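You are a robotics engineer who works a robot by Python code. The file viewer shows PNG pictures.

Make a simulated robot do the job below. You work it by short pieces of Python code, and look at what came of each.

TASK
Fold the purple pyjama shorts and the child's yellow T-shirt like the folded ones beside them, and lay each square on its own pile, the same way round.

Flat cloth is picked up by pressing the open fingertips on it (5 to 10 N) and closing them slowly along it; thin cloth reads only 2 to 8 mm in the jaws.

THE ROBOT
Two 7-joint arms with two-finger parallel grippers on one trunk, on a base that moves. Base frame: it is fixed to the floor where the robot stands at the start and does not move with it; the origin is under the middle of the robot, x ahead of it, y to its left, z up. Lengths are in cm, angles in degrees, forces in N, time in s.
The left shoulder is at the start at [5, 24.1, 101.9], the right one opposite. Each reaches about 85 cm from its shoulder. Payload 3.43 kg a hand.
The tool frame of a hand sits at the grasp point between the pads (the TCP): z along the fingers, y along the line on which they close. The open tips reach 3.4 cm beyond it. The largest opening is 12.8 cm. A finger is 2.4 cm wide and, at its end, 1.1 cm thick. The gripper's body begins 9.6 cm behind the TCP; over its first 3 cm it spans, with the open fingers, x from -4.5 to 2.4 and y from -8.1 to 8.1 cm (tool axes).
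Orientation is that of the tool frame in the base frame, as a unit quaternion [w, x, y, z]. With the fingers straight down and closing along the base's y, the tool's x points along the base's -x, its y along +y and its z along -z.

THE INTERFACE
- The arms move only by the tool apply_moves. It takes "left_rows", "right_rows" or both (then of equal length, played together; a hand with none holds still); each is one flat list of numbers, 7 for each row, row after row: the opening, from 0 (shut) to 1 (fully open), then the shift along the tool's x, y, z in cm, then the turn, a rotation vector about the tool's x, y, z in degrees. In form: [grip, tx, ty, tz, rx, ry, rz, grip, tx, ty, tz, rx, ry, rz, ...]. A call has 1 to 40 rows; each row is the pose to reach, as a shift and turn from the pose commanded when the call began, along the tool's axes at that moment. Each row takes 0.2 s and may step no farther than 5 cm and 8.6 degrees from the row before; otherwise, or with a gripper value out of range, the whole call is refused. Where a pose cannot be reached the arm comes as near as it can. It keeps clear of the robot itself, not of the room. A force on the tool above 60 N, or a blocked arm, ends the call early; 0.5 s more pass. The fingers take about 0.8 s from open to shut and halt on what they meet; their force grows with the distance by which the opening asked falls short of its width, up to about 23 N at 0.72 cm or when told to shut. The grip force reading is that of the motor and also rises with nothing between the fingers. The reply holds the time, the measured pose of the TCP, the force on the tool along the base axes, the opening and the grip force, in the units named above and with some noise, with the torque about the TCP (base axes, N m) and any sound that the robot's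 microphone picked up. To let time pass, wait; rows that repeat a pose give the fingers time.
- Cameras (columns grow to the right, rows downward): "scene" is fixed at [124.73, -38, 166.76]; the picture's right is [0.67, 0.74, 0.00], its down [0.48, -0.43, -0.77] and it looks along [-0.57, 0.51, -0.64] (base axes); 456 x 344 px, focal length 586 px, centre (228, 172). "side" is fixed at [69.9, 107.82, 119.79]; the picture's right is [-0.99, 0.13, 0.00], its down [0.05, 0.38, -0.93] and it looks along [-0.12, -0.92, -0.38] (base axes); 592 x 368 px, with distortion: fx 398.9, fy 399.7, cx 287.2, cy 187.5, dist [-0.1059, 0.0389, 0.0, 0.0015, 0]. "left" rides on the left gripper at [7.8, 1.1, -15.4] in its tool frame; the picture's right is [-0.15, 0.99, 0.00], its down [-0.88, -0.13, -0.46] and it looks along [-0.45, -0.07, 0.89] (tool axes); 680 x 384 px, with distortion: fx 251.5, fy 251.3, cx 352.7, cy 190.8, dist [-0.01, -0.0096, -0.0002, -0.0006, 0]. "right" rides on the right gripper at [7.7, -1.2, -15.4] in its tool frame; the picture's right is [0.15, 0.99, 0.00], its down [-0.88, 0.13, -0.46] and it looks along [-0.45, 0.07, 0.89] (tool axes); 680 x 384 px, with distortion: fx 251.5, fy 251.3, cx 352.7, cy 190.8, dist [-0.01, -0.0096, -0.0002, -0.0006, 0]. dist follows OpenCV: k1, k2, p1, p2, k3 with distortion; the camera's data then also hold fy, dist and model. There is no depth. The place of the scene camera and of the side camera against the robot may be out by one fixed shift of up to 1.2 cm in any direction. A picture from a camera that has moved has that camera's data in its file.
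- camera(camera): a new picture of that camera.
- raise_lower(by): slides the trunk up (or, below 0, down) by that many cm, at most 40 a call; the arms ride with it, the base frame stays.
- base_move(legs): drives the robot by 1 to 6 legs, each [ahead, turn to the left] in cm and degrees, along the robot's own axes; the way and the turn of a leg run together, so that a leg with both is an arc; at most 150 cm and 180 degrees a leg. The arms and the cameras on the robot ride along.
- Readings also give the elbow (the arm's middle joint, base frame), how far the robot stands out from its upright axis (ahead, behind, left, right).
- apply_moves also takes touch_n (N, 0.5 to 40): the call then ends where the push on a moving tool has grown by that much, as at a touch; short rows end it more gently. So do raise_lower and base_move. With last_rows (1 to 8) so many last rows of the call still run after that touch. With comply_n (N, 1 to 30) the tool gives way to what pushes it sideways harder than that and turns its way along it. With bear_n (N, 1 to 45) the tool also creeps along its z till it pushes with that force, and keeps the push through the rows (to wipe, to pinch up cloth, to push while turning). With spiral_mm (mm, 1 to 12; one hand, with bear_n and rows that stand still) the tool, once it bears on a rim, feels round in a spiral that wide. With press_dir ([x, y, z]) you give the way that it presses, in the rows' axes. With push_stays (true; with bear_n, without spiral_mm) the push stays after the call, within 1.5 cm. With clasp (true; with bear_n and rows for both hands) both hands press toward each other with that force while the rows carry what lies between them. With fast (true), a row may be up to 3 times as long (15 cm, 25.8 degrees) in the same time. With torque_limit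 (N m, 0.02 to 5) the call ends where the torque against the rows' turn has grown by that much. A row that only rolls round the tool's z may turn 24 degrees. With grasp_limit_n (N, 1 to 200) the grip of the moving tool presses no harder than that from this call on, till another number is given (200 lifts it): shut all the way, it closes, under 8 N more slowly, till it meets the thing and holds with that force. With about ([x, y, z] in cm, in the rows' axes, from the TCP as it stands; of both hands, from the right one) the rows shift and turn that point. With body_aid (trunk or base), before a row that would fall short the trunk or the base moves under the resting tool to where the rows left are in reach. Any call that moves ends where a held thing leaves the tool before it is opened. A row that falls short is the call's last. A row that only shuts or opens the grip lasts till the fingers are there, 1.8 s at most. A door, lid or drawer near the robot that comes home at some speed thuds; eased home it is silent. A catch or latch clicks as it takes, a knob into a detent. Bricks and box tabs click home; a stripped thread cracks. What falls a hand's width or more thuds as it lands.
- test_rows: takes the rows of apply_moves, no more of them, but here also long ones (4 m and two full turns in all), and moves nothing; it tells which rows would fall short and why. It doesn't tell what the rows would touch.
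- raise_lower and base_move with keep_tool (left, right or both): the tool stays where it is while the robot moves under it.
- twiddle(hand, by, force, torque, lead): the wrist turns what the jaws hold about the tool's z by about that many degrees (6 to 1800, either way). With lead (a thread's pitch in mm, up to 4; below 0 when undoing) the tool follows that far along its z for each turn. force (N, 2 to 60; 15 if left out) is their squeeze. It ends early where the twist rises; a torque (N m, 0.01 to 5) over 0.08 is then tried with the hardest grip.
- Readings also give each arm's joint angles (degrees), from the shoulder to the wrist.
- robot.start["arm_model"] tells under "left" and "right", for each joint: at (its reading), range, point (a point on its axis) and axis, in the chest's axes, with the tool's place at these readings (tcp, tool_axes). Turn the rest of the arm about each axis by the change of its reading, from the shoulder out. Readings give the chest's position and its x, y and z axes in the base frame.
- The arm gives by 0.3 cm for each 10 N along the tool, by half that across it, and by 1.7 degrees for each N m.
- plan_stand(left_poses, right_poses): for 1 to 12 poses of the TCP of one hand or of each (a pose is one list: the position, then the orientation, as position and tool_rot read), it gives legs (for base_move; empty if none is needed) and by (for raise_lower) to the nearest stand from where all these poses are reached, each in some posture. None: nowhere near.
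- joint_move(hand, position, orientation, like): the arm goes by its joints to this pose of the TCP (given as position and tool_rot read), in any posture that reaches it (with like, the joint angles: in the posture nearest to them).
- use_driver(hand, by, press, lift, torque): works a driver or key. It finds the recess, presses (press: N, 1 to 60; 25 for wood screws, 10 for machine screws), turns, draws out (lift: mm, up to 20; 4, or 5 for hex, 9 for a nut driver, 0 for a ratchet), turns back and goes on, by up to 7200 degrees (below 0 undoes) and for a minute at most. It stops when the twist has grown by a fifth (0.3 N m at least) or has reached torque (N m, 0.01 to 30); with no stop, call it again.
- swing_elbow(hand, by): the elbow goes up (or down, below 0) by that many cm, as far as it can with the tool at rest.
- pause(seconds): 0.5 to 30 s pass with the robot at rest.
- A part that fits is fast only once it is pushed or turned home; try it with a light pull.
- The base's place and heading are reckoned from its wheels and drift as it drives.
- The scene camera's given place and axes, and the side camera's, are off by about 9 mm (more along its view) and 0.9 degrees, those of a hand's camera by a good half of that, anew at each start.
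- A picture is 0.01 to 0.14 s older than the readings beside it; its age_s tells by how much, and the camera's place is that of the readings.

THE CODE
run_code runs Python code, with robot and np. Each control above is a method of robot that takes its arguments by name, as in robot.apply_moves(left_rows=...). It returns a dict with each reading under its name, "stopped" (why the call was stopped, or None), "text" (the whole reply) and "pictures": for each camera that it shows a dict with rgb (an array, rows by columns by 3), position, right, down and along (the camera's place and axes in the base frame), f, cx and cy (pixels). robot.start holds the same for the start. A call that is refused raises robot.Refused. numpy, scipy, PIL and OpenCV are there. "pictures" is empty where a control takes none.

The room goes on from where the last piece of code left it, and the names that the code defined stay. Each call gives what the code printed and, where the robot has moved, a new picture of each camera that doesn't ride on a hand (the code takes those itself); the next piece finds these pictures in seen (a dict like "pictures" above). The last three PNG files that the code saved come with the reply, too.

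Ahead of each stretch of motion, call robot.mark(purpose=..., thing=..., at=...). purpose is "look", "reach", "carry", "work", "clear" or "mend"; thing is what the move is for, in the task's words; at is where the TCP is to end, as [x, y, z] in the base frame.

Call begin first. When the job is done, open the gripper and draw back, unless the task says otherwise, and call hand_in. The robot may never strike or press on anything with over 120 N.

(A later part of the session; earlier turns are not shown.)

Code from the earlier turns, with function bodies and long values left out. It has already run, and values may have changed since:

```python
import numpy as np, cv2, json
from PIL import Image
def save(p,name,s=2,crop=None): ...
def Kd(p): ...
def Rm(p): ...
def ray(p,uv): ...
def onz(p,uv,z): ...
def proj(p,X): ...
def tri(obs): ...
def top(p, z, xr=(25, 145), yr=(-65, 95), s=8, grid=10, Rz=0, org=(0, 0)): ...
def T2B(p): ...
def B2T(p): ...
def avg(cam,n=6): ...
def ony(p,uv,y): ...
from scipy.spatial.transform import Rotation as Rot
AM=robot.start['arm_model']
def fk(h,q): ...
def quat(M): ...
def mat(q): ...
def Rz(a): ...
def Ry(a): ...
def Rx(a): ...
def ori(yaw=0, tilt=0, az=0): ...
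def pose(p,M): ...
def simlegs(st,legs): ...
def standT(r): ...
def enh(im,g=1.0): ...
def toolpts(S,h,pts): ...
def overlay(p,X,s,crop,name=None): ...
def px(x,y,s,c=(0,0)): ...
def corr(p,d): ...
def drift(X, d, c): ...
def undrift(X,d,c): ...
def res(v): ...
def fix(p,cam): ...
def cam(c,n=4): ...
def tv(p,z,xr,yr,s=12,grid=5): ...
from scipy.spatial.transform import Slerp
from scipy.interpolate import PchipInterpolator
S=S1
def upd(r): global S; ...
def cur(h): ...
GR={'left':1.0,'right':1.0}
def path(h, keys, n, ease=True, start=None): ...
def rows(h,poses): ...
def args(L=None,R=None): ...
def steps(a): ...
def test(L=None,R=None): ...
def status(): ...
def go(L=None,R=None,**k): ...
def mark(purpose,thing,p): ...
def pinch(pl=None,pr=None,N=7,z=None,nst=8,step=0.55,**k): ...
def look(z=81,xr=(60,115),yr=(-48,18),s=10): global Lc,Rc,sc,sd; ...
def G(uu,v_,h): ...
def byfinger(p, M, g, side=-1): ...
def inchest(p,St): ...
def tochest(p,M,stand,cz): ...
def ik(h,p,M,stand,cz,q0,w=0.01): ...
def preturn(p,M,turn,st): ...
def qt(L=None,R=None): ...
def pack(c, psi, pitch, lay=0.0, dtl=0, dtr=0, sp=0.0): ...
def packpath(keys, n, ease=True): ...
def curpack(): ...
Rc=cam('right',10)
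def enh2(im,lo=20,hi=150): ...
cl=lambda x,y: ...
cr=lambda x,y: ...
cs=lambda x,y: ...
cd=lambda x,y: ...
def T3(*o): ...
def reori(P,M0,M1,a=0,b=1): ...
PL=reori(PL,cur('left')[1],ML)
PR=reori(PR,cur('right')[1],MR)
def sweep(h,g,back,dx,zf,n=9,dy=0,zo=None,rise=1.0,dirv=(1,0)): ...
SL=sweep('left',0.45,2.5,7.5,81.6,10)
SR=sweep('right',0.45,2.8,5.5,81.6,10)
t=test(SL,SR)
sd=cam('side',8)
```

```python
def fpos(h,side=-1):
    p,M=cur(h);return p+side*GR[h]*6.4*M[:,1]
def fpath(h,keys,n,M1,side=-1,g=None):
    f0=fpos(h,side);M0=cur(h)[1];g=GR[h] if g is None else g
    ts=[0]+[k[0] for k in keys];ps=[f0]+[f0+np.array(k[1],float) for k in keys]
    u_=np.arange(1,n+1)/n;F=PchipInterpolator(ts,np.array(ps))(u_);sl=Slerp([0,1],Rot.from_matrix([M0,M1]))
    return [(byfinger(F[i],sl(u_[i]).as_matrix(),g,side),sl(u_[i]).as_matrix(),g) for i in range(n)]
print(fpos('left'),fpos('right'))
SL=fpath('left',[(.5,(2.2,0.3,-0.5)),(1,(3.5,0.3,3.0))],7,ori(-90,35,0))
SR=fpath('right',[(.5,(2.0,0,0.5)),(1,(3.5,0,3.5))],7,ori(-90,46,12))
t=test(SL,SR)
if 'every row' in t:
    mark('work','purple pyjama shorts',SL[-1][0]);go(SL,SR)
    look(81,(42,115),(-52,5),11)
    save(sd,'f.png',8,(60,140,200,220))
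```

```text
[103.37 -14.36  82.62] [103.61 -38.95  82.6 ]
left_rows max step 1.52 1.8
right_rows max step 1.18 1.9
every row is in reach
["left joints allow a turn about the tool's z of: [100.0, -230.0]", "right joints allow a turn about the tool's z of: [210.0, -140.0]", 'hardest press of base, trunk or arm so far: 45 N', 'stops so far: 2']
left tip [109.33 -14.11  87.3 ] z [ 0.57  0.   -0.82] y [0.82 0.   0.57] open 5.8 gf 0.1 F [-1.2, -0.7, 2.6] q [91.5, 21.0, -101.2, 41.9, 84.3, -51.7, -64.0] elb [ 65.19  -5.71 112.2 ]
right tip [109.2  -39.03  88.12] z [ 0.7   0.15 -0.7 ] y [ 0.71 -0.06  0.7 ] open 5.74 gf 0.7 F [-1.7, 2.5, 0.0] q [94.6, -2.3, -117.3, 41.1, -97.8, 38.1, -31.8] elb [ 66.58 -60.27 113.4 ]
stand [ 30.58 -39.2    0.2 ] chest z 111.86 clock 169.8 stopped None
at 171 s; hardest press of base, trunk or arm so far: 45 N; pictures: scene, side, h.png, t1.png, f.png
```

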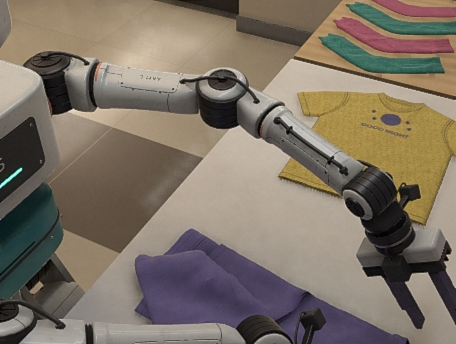

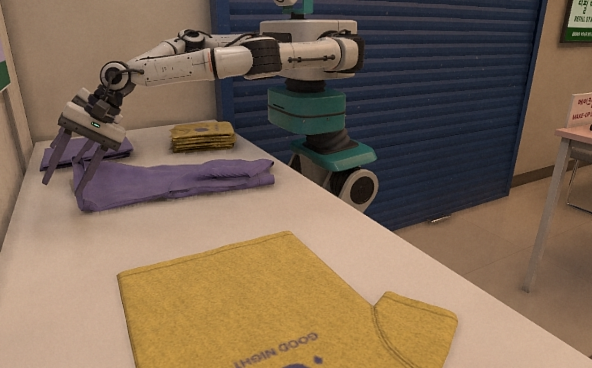

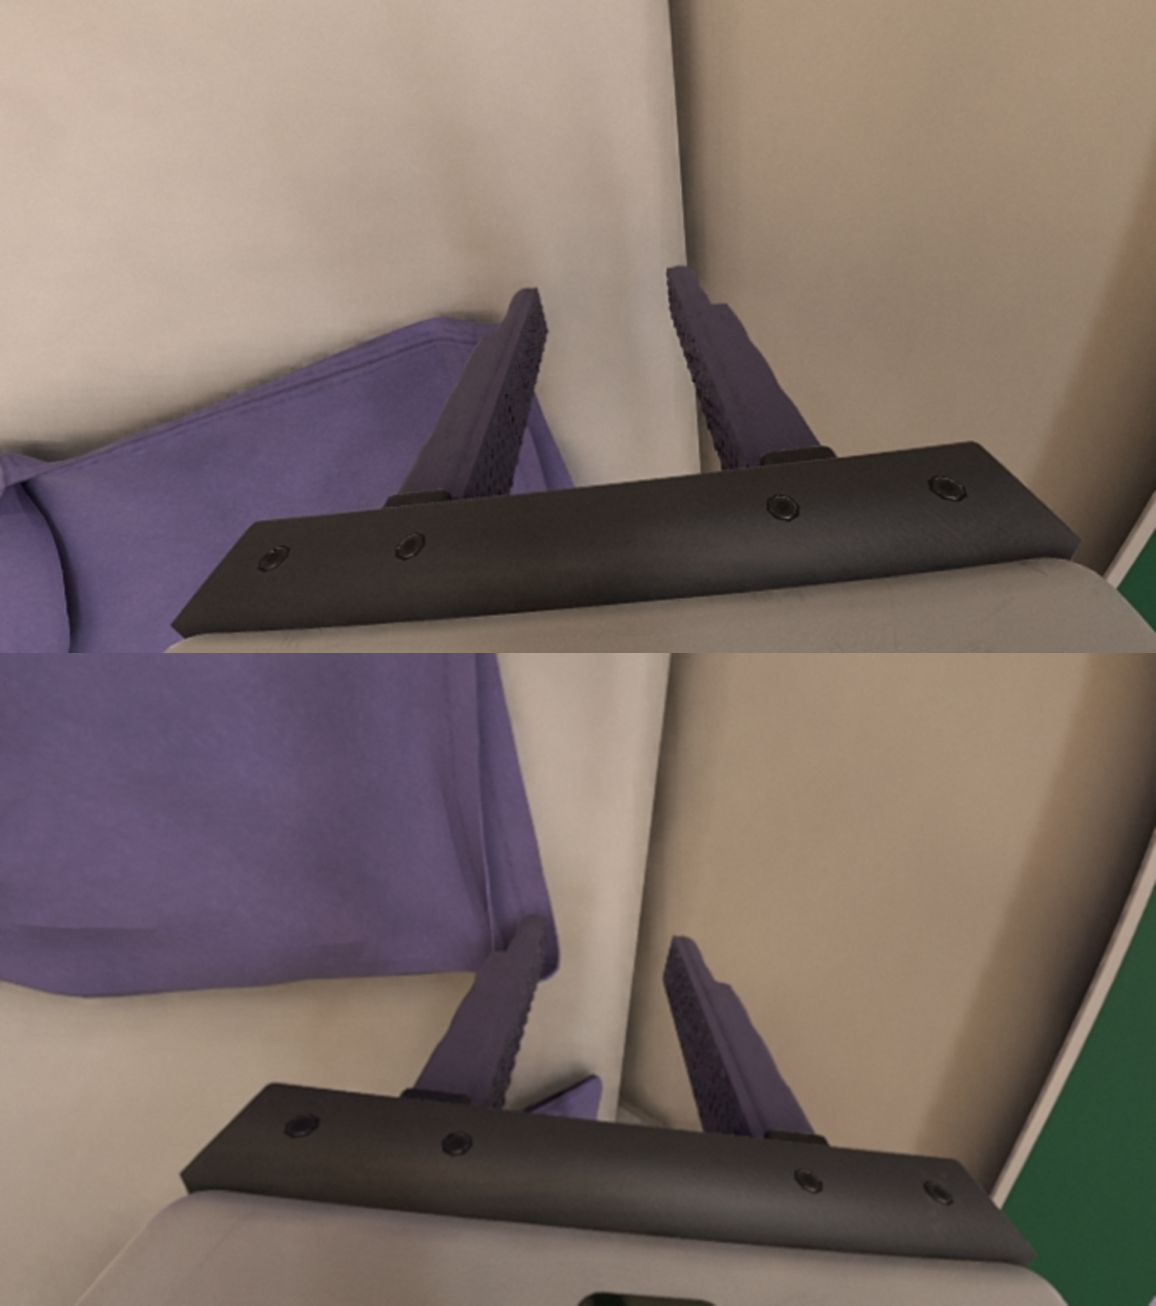

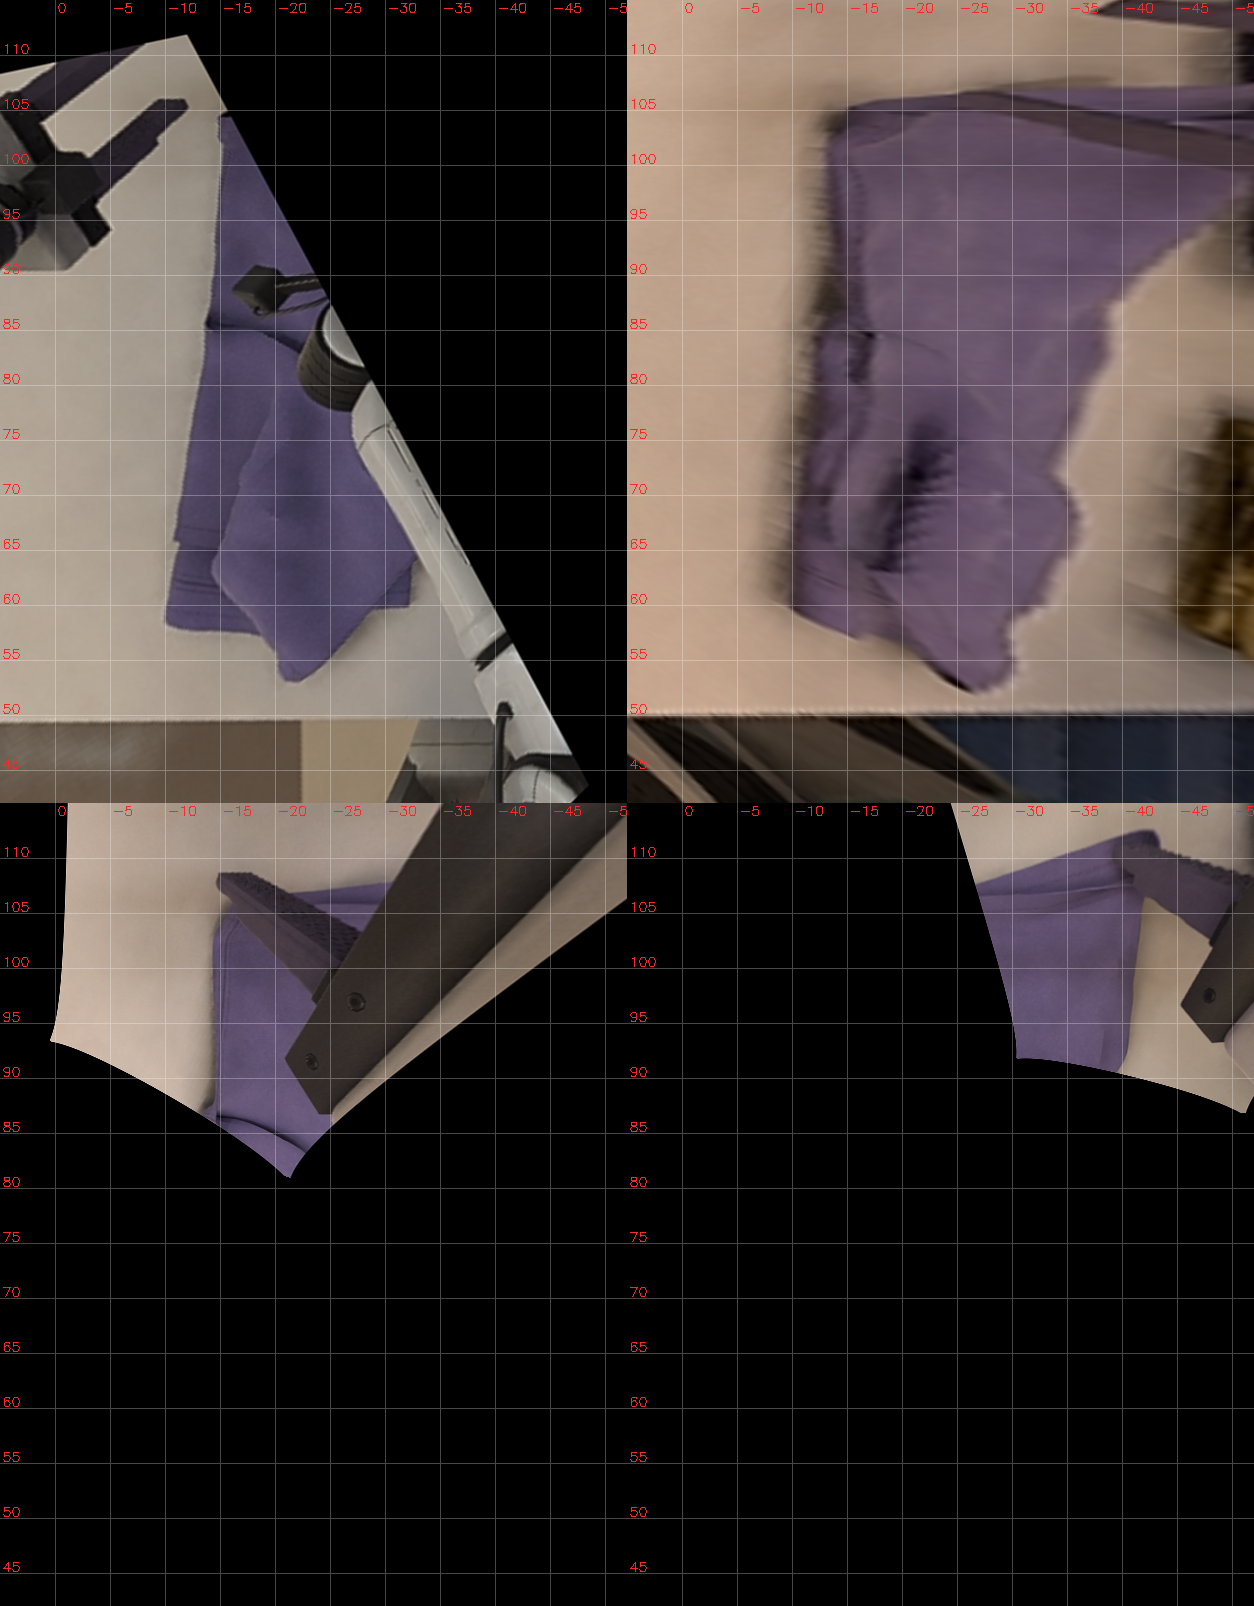

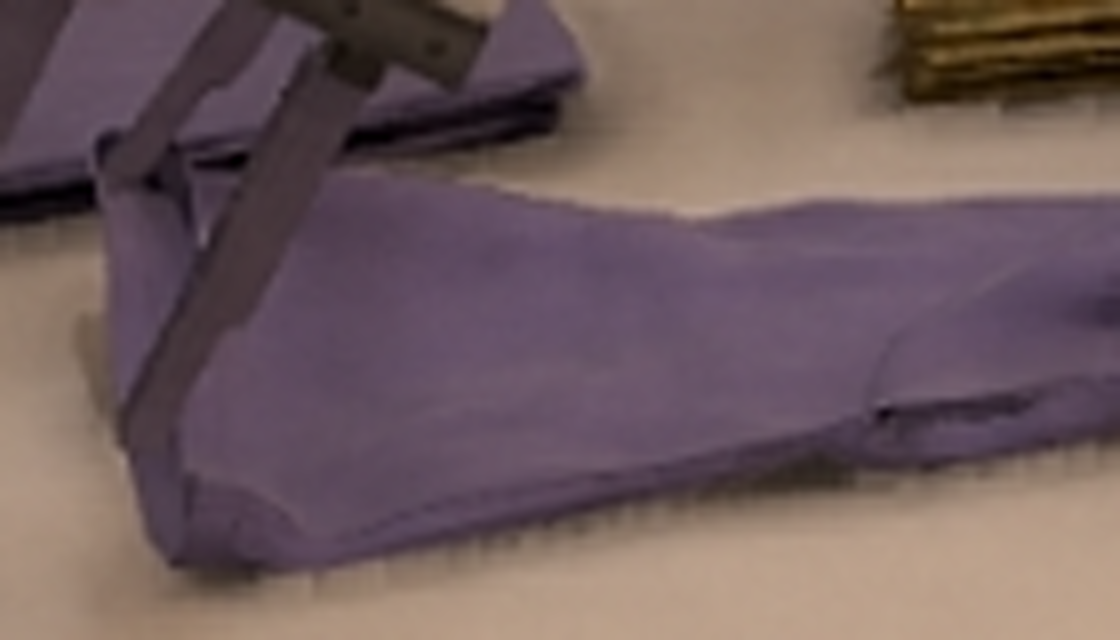

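```python
print(S['text'])
print(AM['right']['range'])
st=standT(S)
qR=np.array(S['right_joint angles']);qL=np.array(S['left_joint angles'])
for legs in ([[-7,20]],[[-5,20]],[[-8,15]],[[-10,22]]):
    s_=simlegs(st,legs);print(legs,s_.round(1))
    for lean in (0,10):
        print('  R',lean,ik('right',(54.5,-22,81),ori(-90,lean,90),s_,112,np.array([114.3,6.8,-103.7,78.2,-63.7,85.5,-20.4])))
    print('  L',ik('left',(66,-12,82),ori(-90),s_,112,np.array([108.3,49.0,-98.5,99.7,102.8,-93.5,-39.7])))
```

```text
clock: 169.8
left_position: [105.91, 22.93, 90.01]
left_tool_rot: [0.172, 0.549, 0.78, 0.245]
left_force: [-1.2, -0.7, 2.6]
left_ft_torque: [-0.16, 0.26, -0.11]
left_opening: 5.8
left_finger_force: 0.1
left_joint angles: [91.5, 21.0, -101.2, 41.9, 84.3, -51.7, -64.0]
left_elbow: [63.3, 16.6, 112.2]
right_position: [113.96, -1.18, 90.43]
right_tool_rot: [0.152, 0.531, 0.753, 0.357]
right_force: [-1.7, 2.5, 0.0]
right_ft_torque: [-0.47, -0.11, -0.22]
right_opening: 5.74
right_finger_force: 0.7
right_joint angles: [94.6, -2.3, -117.3, 41.1, -97.8, 38.1, -31.8]
right_elbow: [83.0, -34.3, 113.4]
left joints allow a turn about the tool's z of: [100.0, -230.0]
right joints allow a turn about the tool's z of: [210.0, -140.0]
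trunk travel left (down, up): [-29.1, 11.0]
robot x, y, heading: [42.0, -26.6, 19.9]
stands out: [82.0, 28.0, 40.0, 30.0]
chest position: [42.06, -26.55, 111.86]
chest axes: [[0.9409, 0.3387, -0.0002], [-0.3387, 0.9409, -0.0001], [0.0001, 0.0002, 1.0]]
hardest press of base, trunk or arm so far: 45 N
stops so far: 2
[[-66.0, 170.0], [-23.0, 147.0], [-147.0, 147.0], [2.0, 144.0], [-164.0, 164.0], [-115.0, 115.0], [-172.0, 172.0]]
[[-7, 20]] [ 23.7 -40.4  20.2]
  R 0 (array([ 106.,   -3., -113.,   96.,  -75.,   66.,   23.]), np.float64(0.02), array([ 64., -48., 120.]))
  R 10 (array([ 102.,    7., -110.,  107.,  -88.,   60.,   29.]), np.float64(0.04), array([ 66., -52., 118.]))
  L (array([  94.,   28., -102.,   88.,   94.,  -80.,  -50.]), np.float64(0.01), array([ 42.,   6., 114.]))
[[-5, 20]] [ 25.7 -40.1  20.2]
  R 0 (array([ 107.,   -3., -112.,   99.,  -76.,   65.,   26.]), np.float64(0.03), array([ 65., -47., 120.]))
  R 10 (array([ 102.,    6., -109.,  110.,  -90.,   61.,   34.]), np.float64(0.04), array([ 68., -52., 118.]))
  L (array([  95.,   30., -102.,   94.,   94.,  -80.,  -47.]), np.float64(0.01), array([ 43.,   7., 114.]))
[[-8, 15]] [ 22.7 -40.3  15.2]
  R 0 (array([ 105.,   -7., -112.,   91.,  -74.,   67.,   17.]), np.float64(0.02), array([ 61., -49., 119.]))
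  R 10 (array([ 103.,    2., -110.,  102.,  -85.,   59.,   23.]), np.float64(0.03), array([ 63., -53., 118.]))
  L (array([  95.,   34., -103.,   91.,   94.,  -80.,  -48.]), np.float64(0.01), array([ 43.,   6., 114.]))
[[-10, 22]] [ 20.8 -41.1  22.2]
  R 0 (array([ 105.,    0., -114.,   93.,  -75.,   66.,   19.]), np.float64(0.02), array([ 62., -49., 119.]))
  R 10 (array([ 103.,   10., -111.,  104.,  -86.,   60.,   25.]), np.float64(0.03), array([ 64., -53., 118.]))
  L (array([  93.,   21., -101.,   77.,   96.,  -81.,  -57.]), np.float64(0.02), array([ 40.,   3., 113.]))
at 171 s; hardest press of base, trunk or arm so far: 45 N; pictures: none, as the robot has not moved
```

```python
pR,MR0=cur('right');pL,ML0=cur('left')
PR=path('right',[(.22,pR-4.5*MR0[:,2]+[0,1,0],MR0,None),(.5,(95,-37.5,97),None,None),(1,(68,-34,97),ori(-110),0.36)],18)
PR=reori(PR,MR0,ori(-110),0.2,1)
PL=path('left',[(.3,(105,-14,94),None,None),(1,(86,-14,99),ori(-110),0.42)],18)
PL=reori(PL,ML0,ori(-110),0.1,1)
t=test(PL,PR)
if 'every row' in t:
    mark('reach','purple pyjama shorts',(55,-22,81));go(PL,PR)
    look(81,(42,115),(-52,5),11)
```

```text
left_rows max step 1.76 2.5
right_rows max step 3.32 3.4
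every row is in reach
["left joints allow a turn about the tool's z of: [90.0, -250.0]", "right joints allow a turn about the tool's z of: [190.0, -190.0]", 'hardest press of base, trunk or arm so far: 45 N', 'stops so far: 2']
left tip [ 85.89 -14.05  99.04] z [ 0.  0. -1.] y [ 0.94 -0.34  0.  ] open 5.52 gf 0.1 F [-0.2, 0.4, -1.2] q [109.6, 35.3, -96.9, 70.3, 103.4, -99.5, -74.9] elb [ 60.57   1.26 120.5 ]
right tip [ 67.93 -34.09  96.69] z [ 0.01 -0.   -1.  ] y [ 0.94 -0.34  0.01] open 4.74 gf 0.2 F [0.6, 1.7, -2.1] q [120.7, 3.9, -101.3, 92.9, -60.0, 80.9, 13.2] elb [ 62.59 -63.41 127.4 ]
stand [ 30.58 -39.2    0.2 ] chest z 111.86 clock 174.8 stopped None
at 175 s; hardest press of base, trunk or arm so far: 45 N; pictures: scene, side, h.png, f.png, t1.png
```

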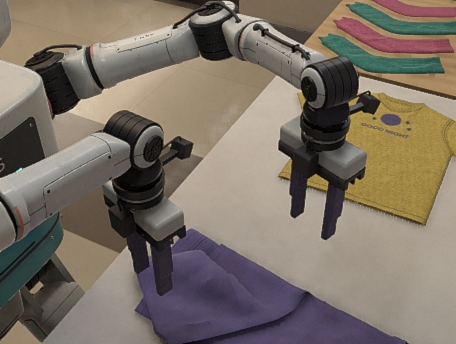

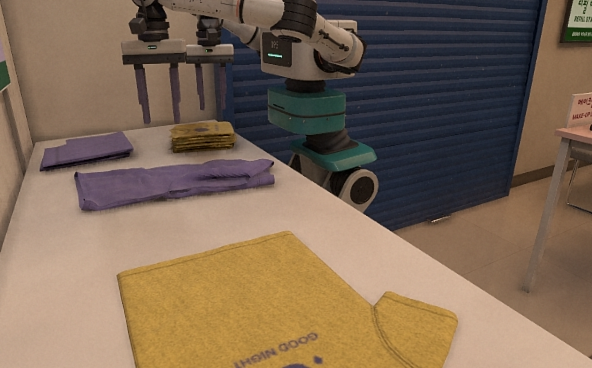

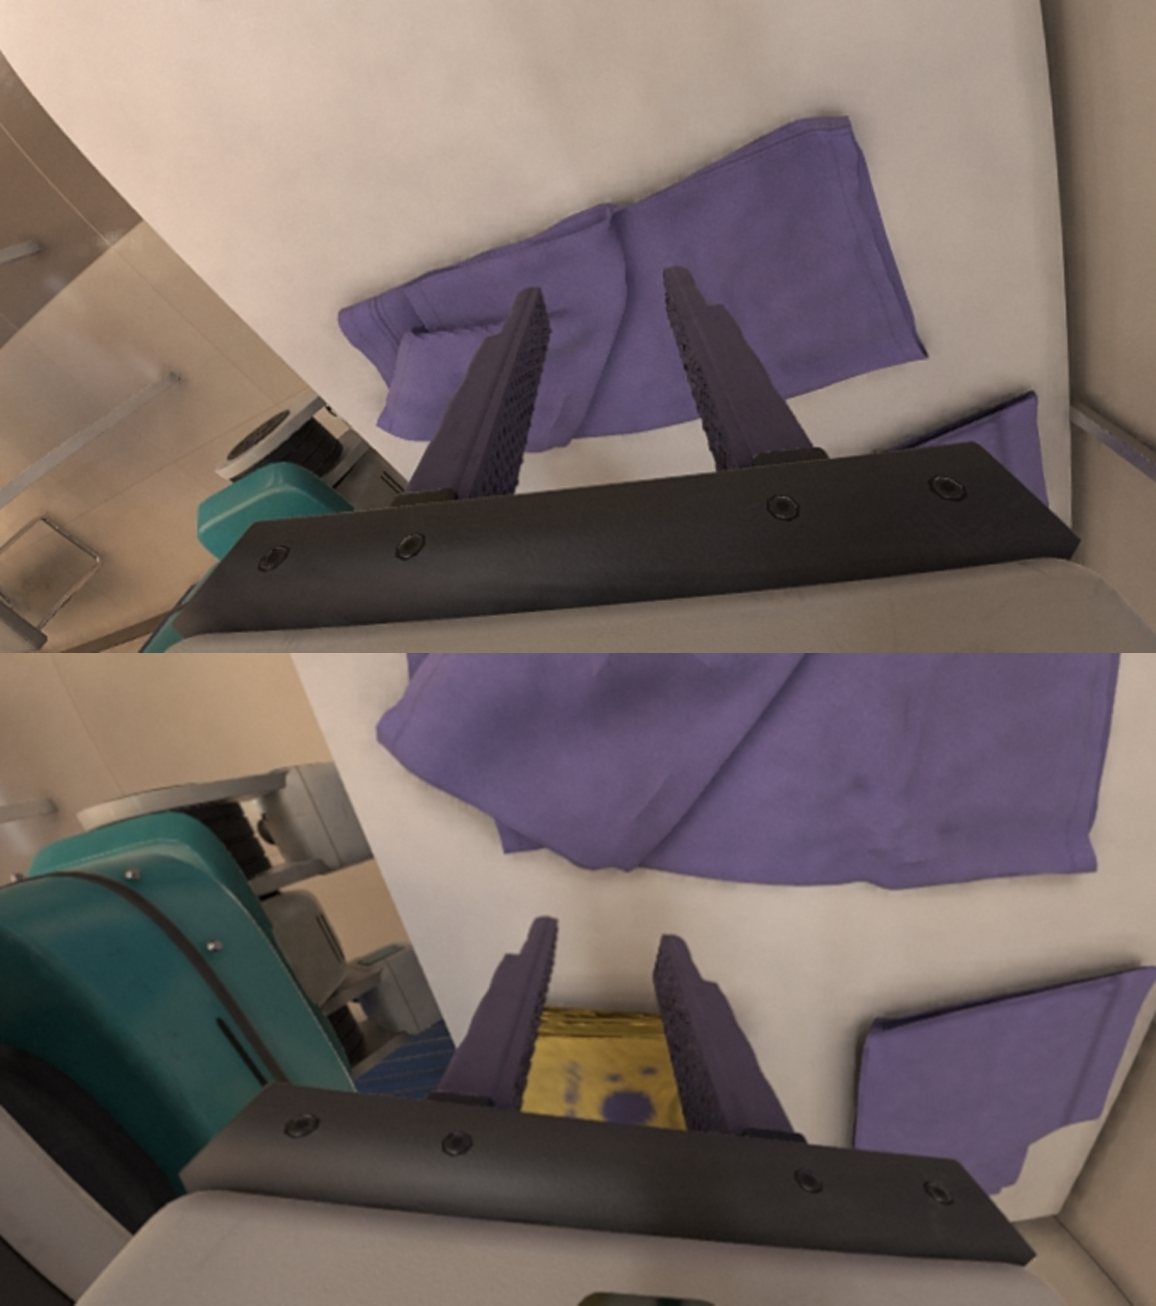

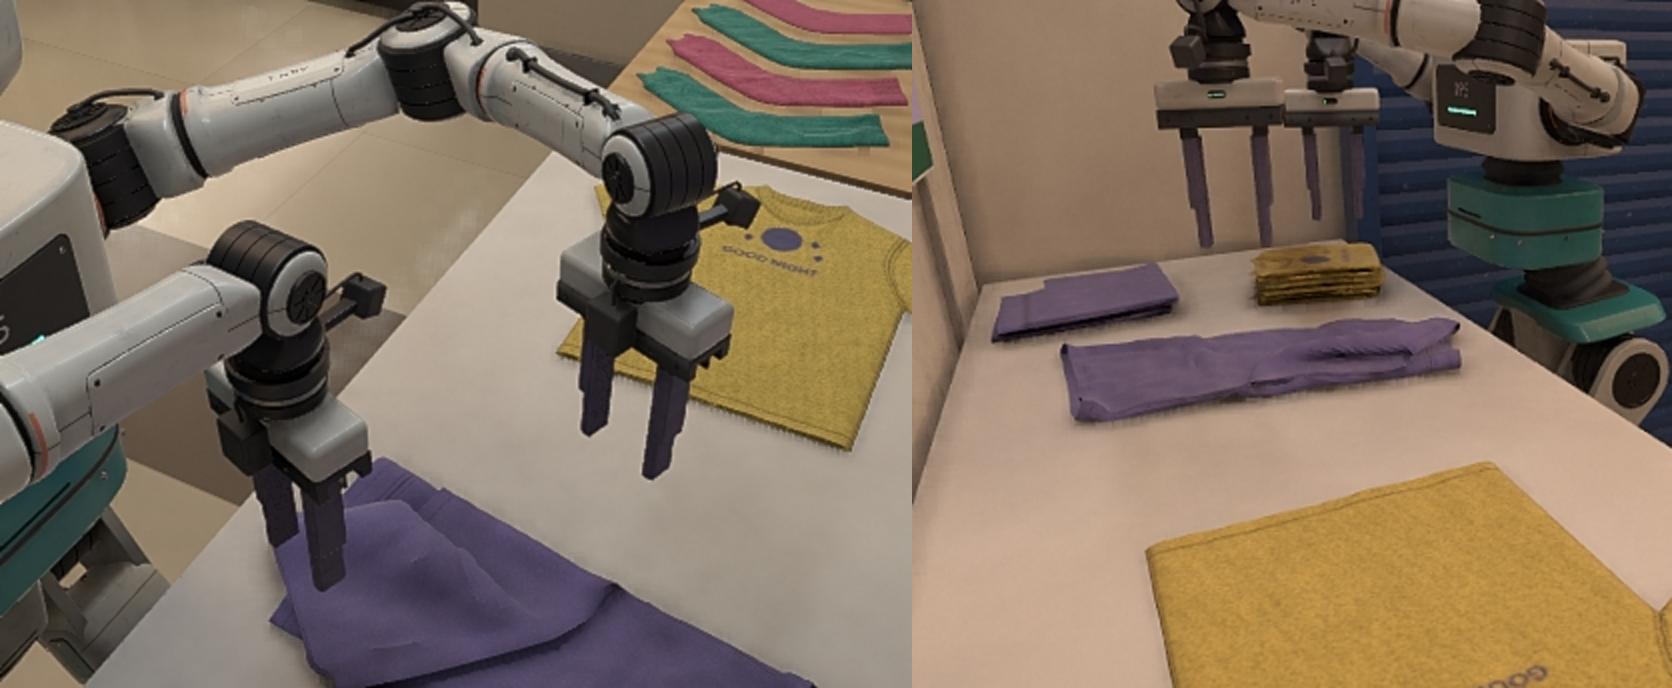

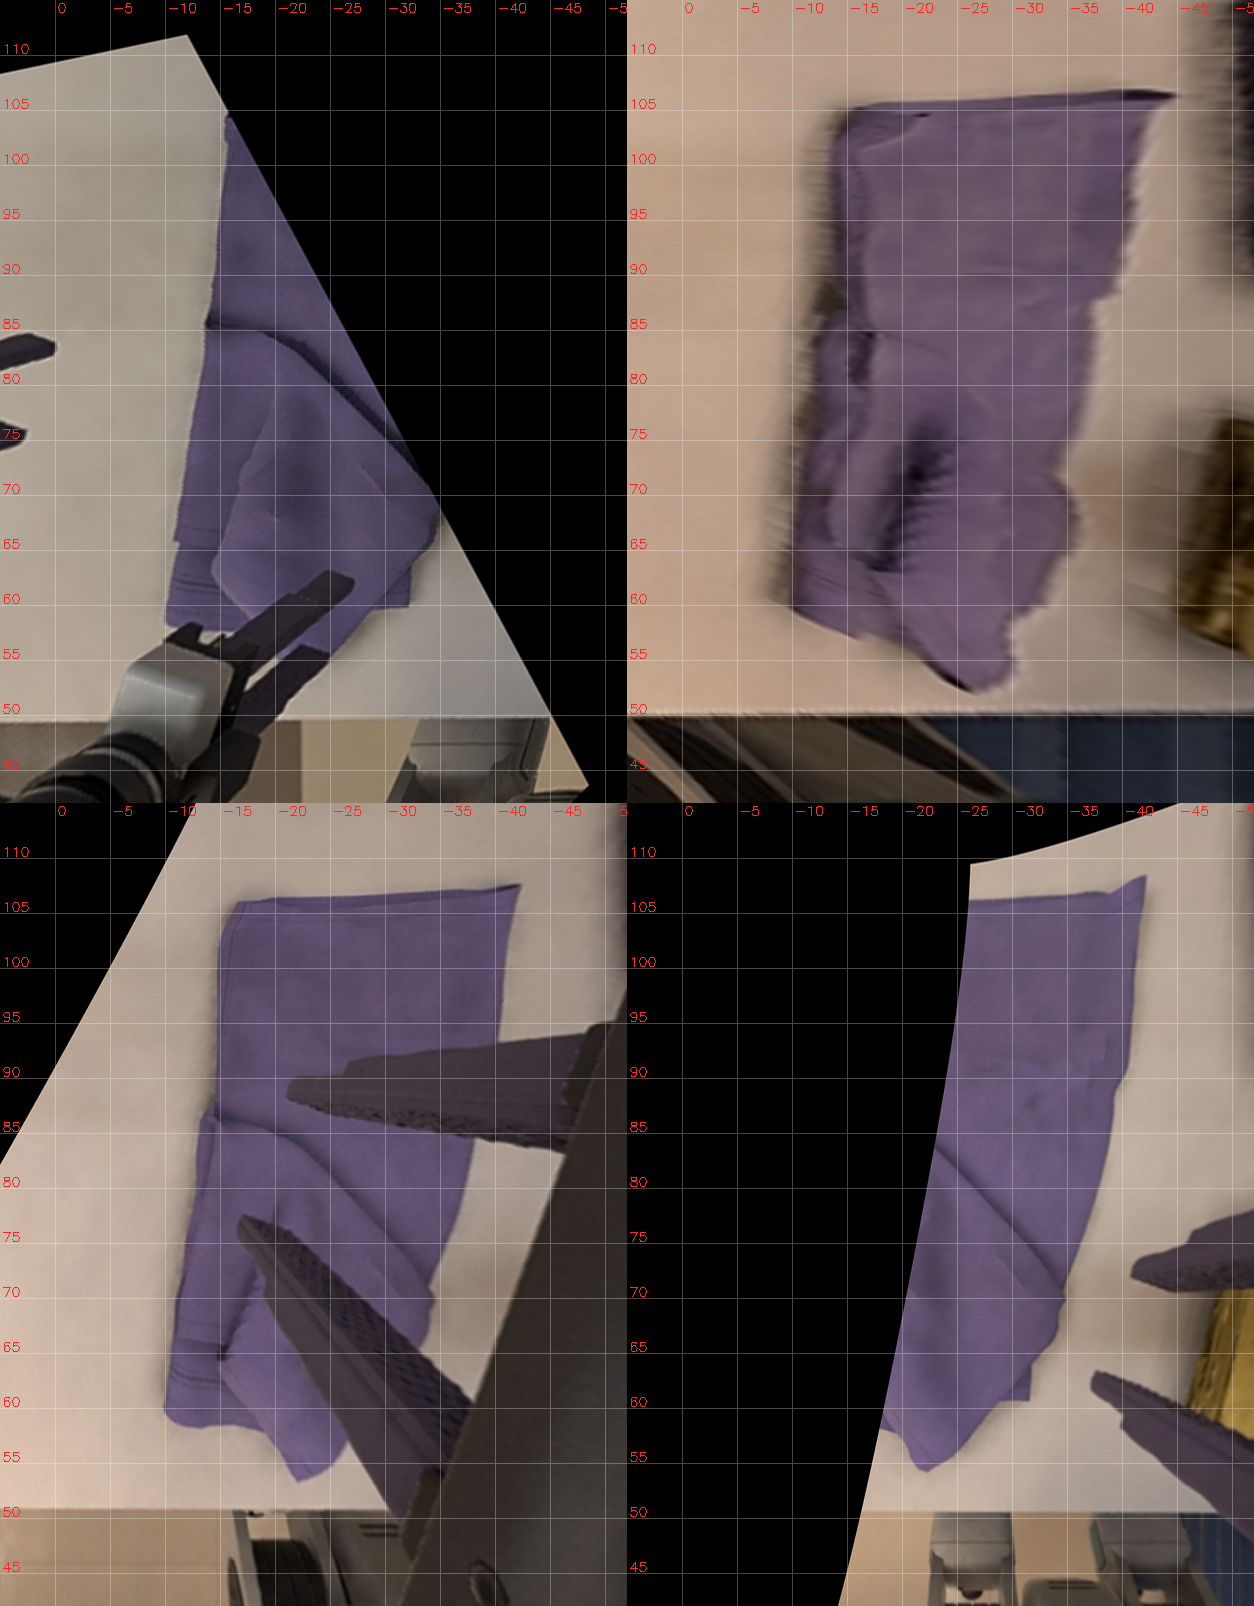

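```python
mark('reach','purple pyjama shorts',(55,-22,81))
r=upd(robot.base_move(legs=[[-7,20]]));status()
look(81.5,(45,95),(-45,-2),15)
```

```text
left tip [66.73  2.52 98.99] z [ 0.  0. -1.] y [1.   0.01 0.  ] open 5.52 gf 0.0 F [-1.7, 0.1, -1.6] q [109.5, 35.2, -96.9, 70.1, 103.3, -99.5, -75.0] elb [ 37.69   7.96 120.4 ]
right tip [ 56.91 -22.65  96.77] z [ 0.01 -0.   -1.  ] y [1.   0.02 0.01] open 4.74 gf 0.1 F [-1.1, 0.0, -2.4] q [120.8, 4.0, -101.3, 92.9, -59.9, 81.0, 13.2] elb [ 62.21 -52.01 127.4 ]
stand [ 23.26 -40.66  20.7 ] chest z 111.86 clock 176.6 stopped None
at 177 s; hardest press of base, trunk or arm so far: 45 N; pictures: scene, side, h.png, f.png, t1.png
```

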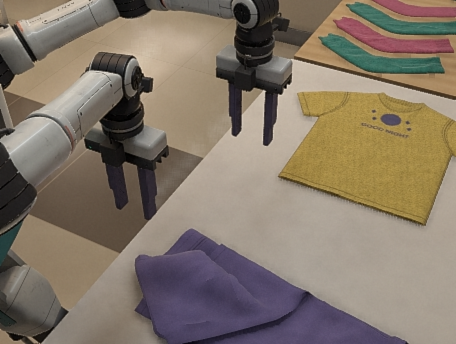

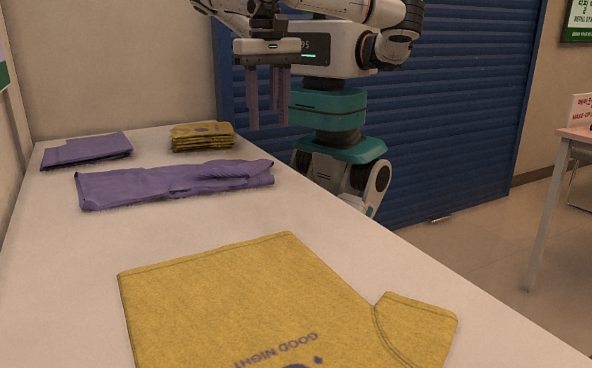

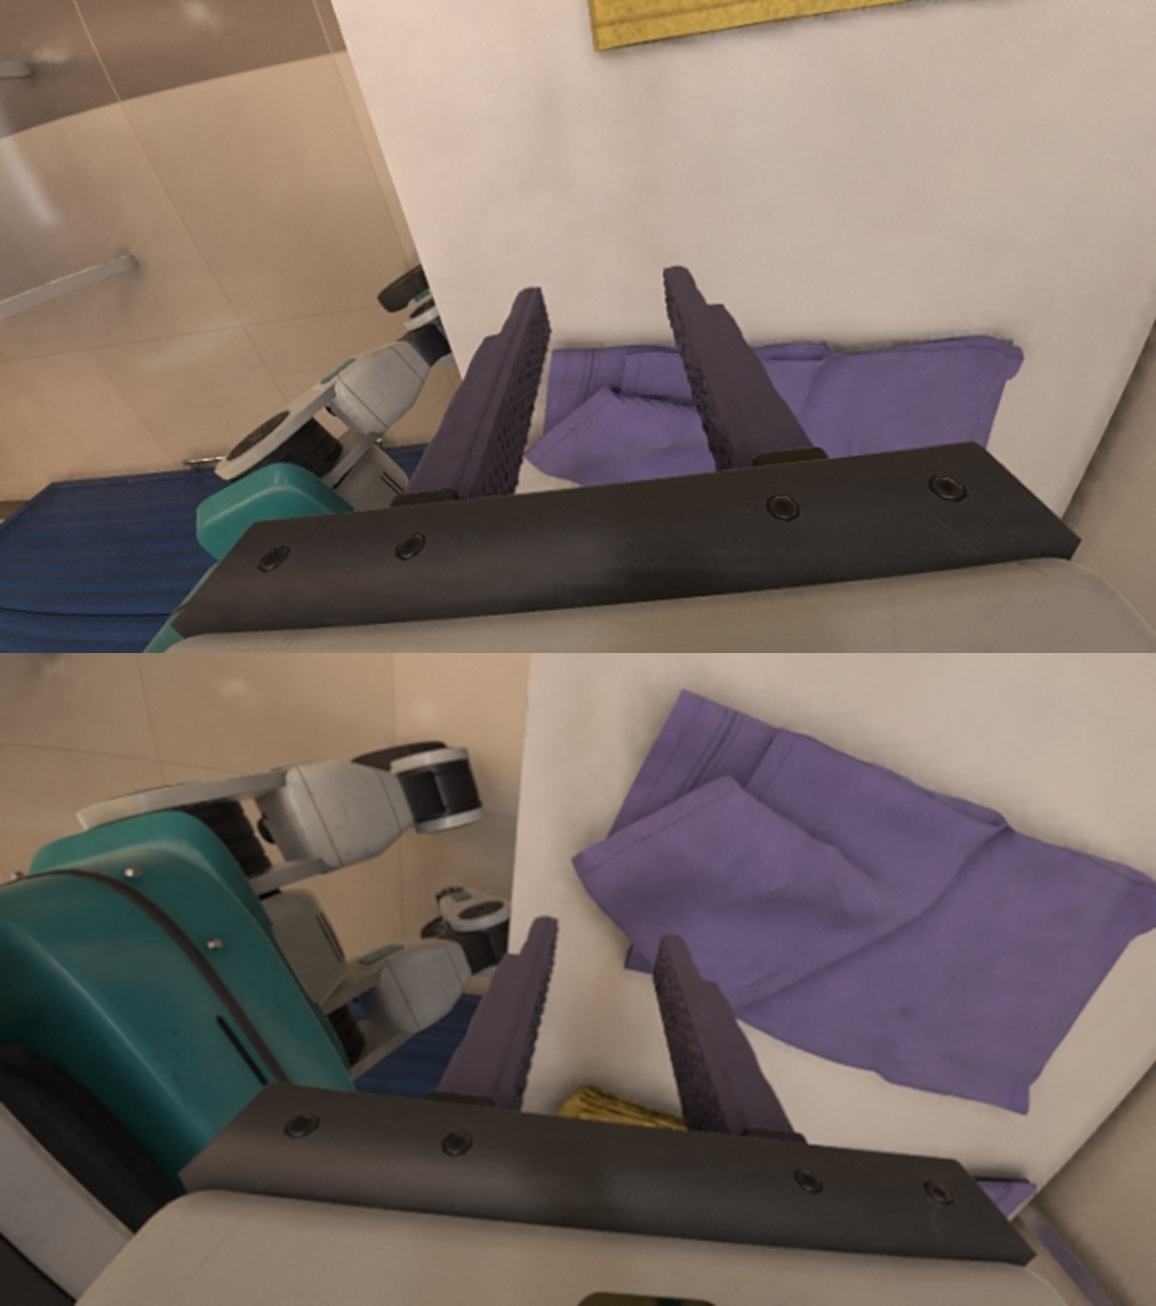

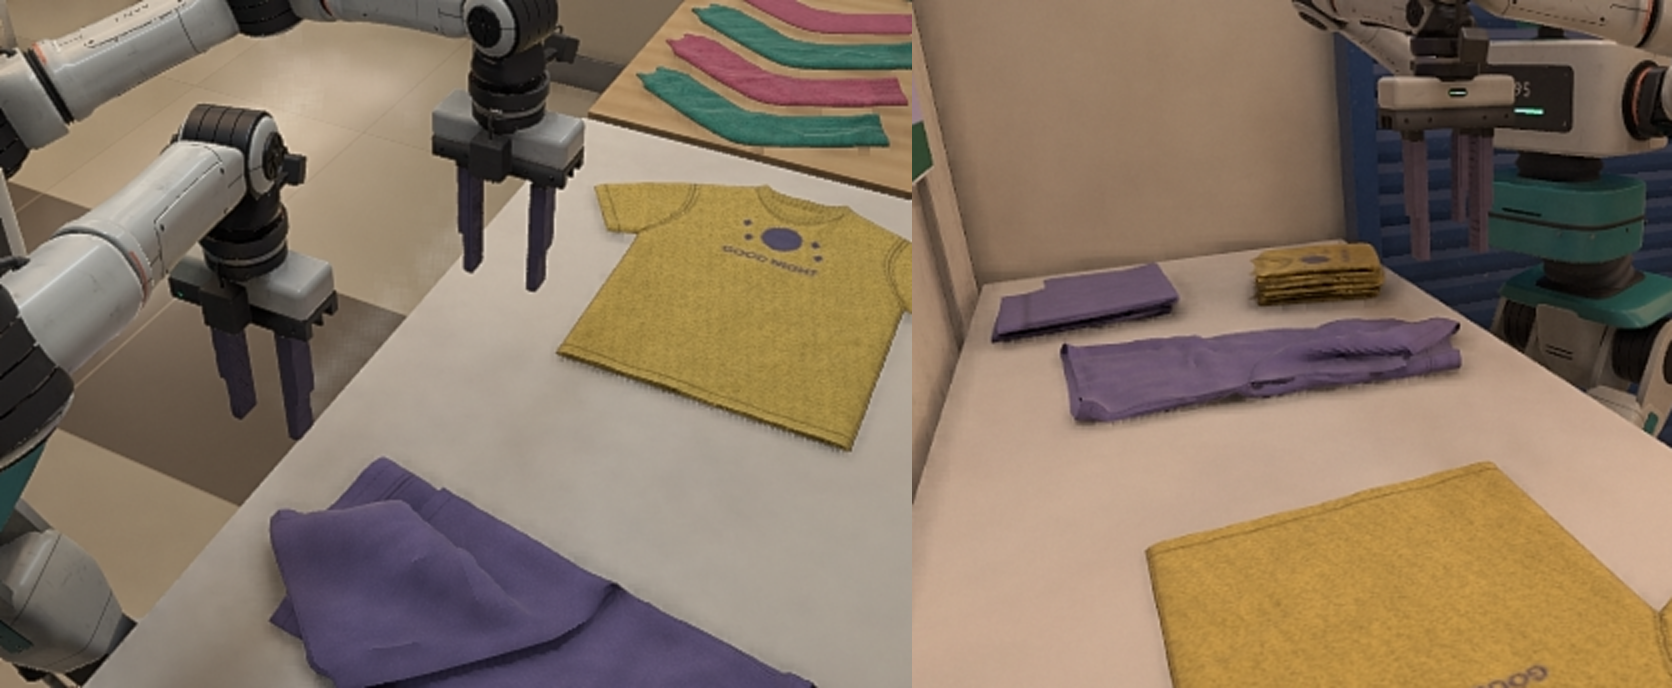

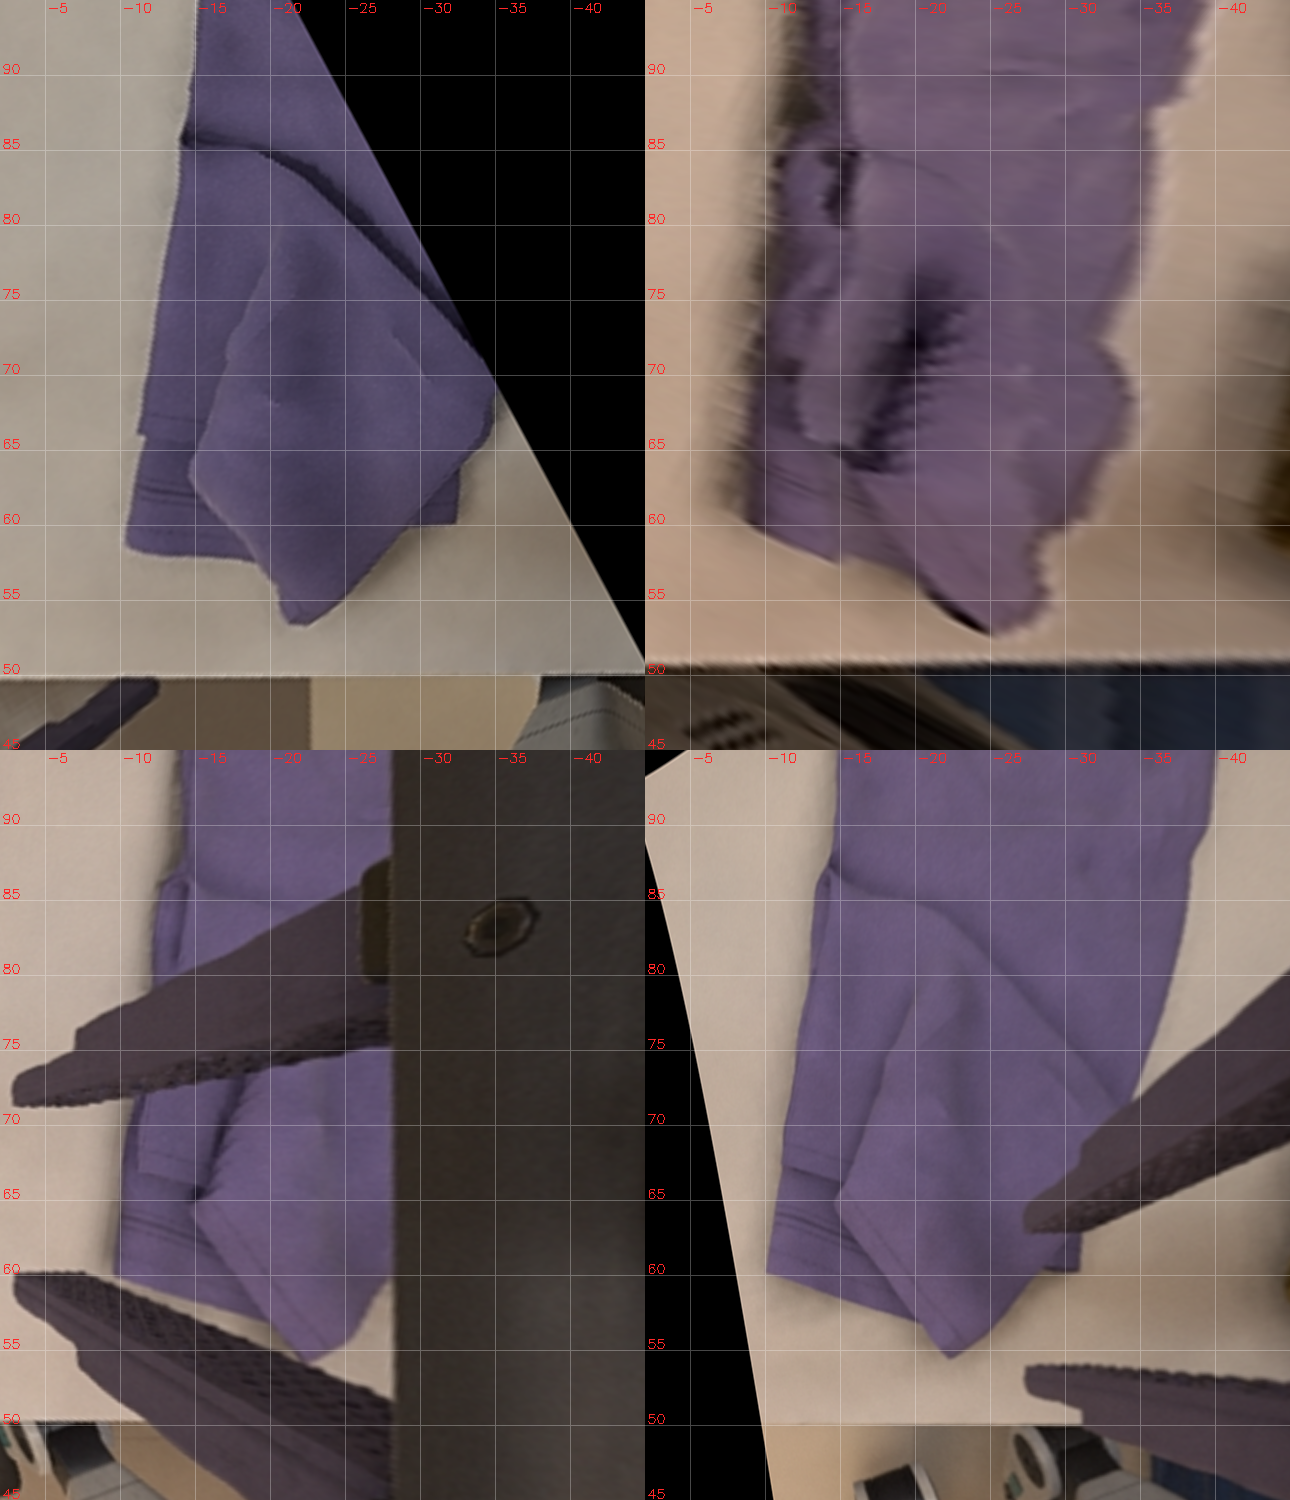

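```python
Rc=cam('right',8);Lc=cam('left',8);sd=cam('side',8);sc=cam('scene',8)
def en(p,crop,s):
    im=p['rgb'][crop[1]:crop[3],crop[0]:crop[2]].astype(float)
    im=cv2.resize(im,None,fx=s,fy=s,interpolation=cv2.INTER_CUBIC)
    lo,hi=np.percentile(im,0.5),np.percentile(im,90)
    return np.clip((im-lo)/(hi-lo),0,1).__mul__(255).astype(np.uint8)
Image.fromarray(en(Rc,(320,10,500,220),6)).save('a.png')
Image.fromarray(en(Lc,(290,190,420,290),8)).save('b.png')
Image.fromarray(np.vstack([en(sd,(190,145,290,195),10),en(sc,(125,240,225,340),10)])).save('c.png')
```

```text
at 177 s; hardest press of base, trunk or arm so far: 45 N; pictures: a.png, b.png, c.png
```

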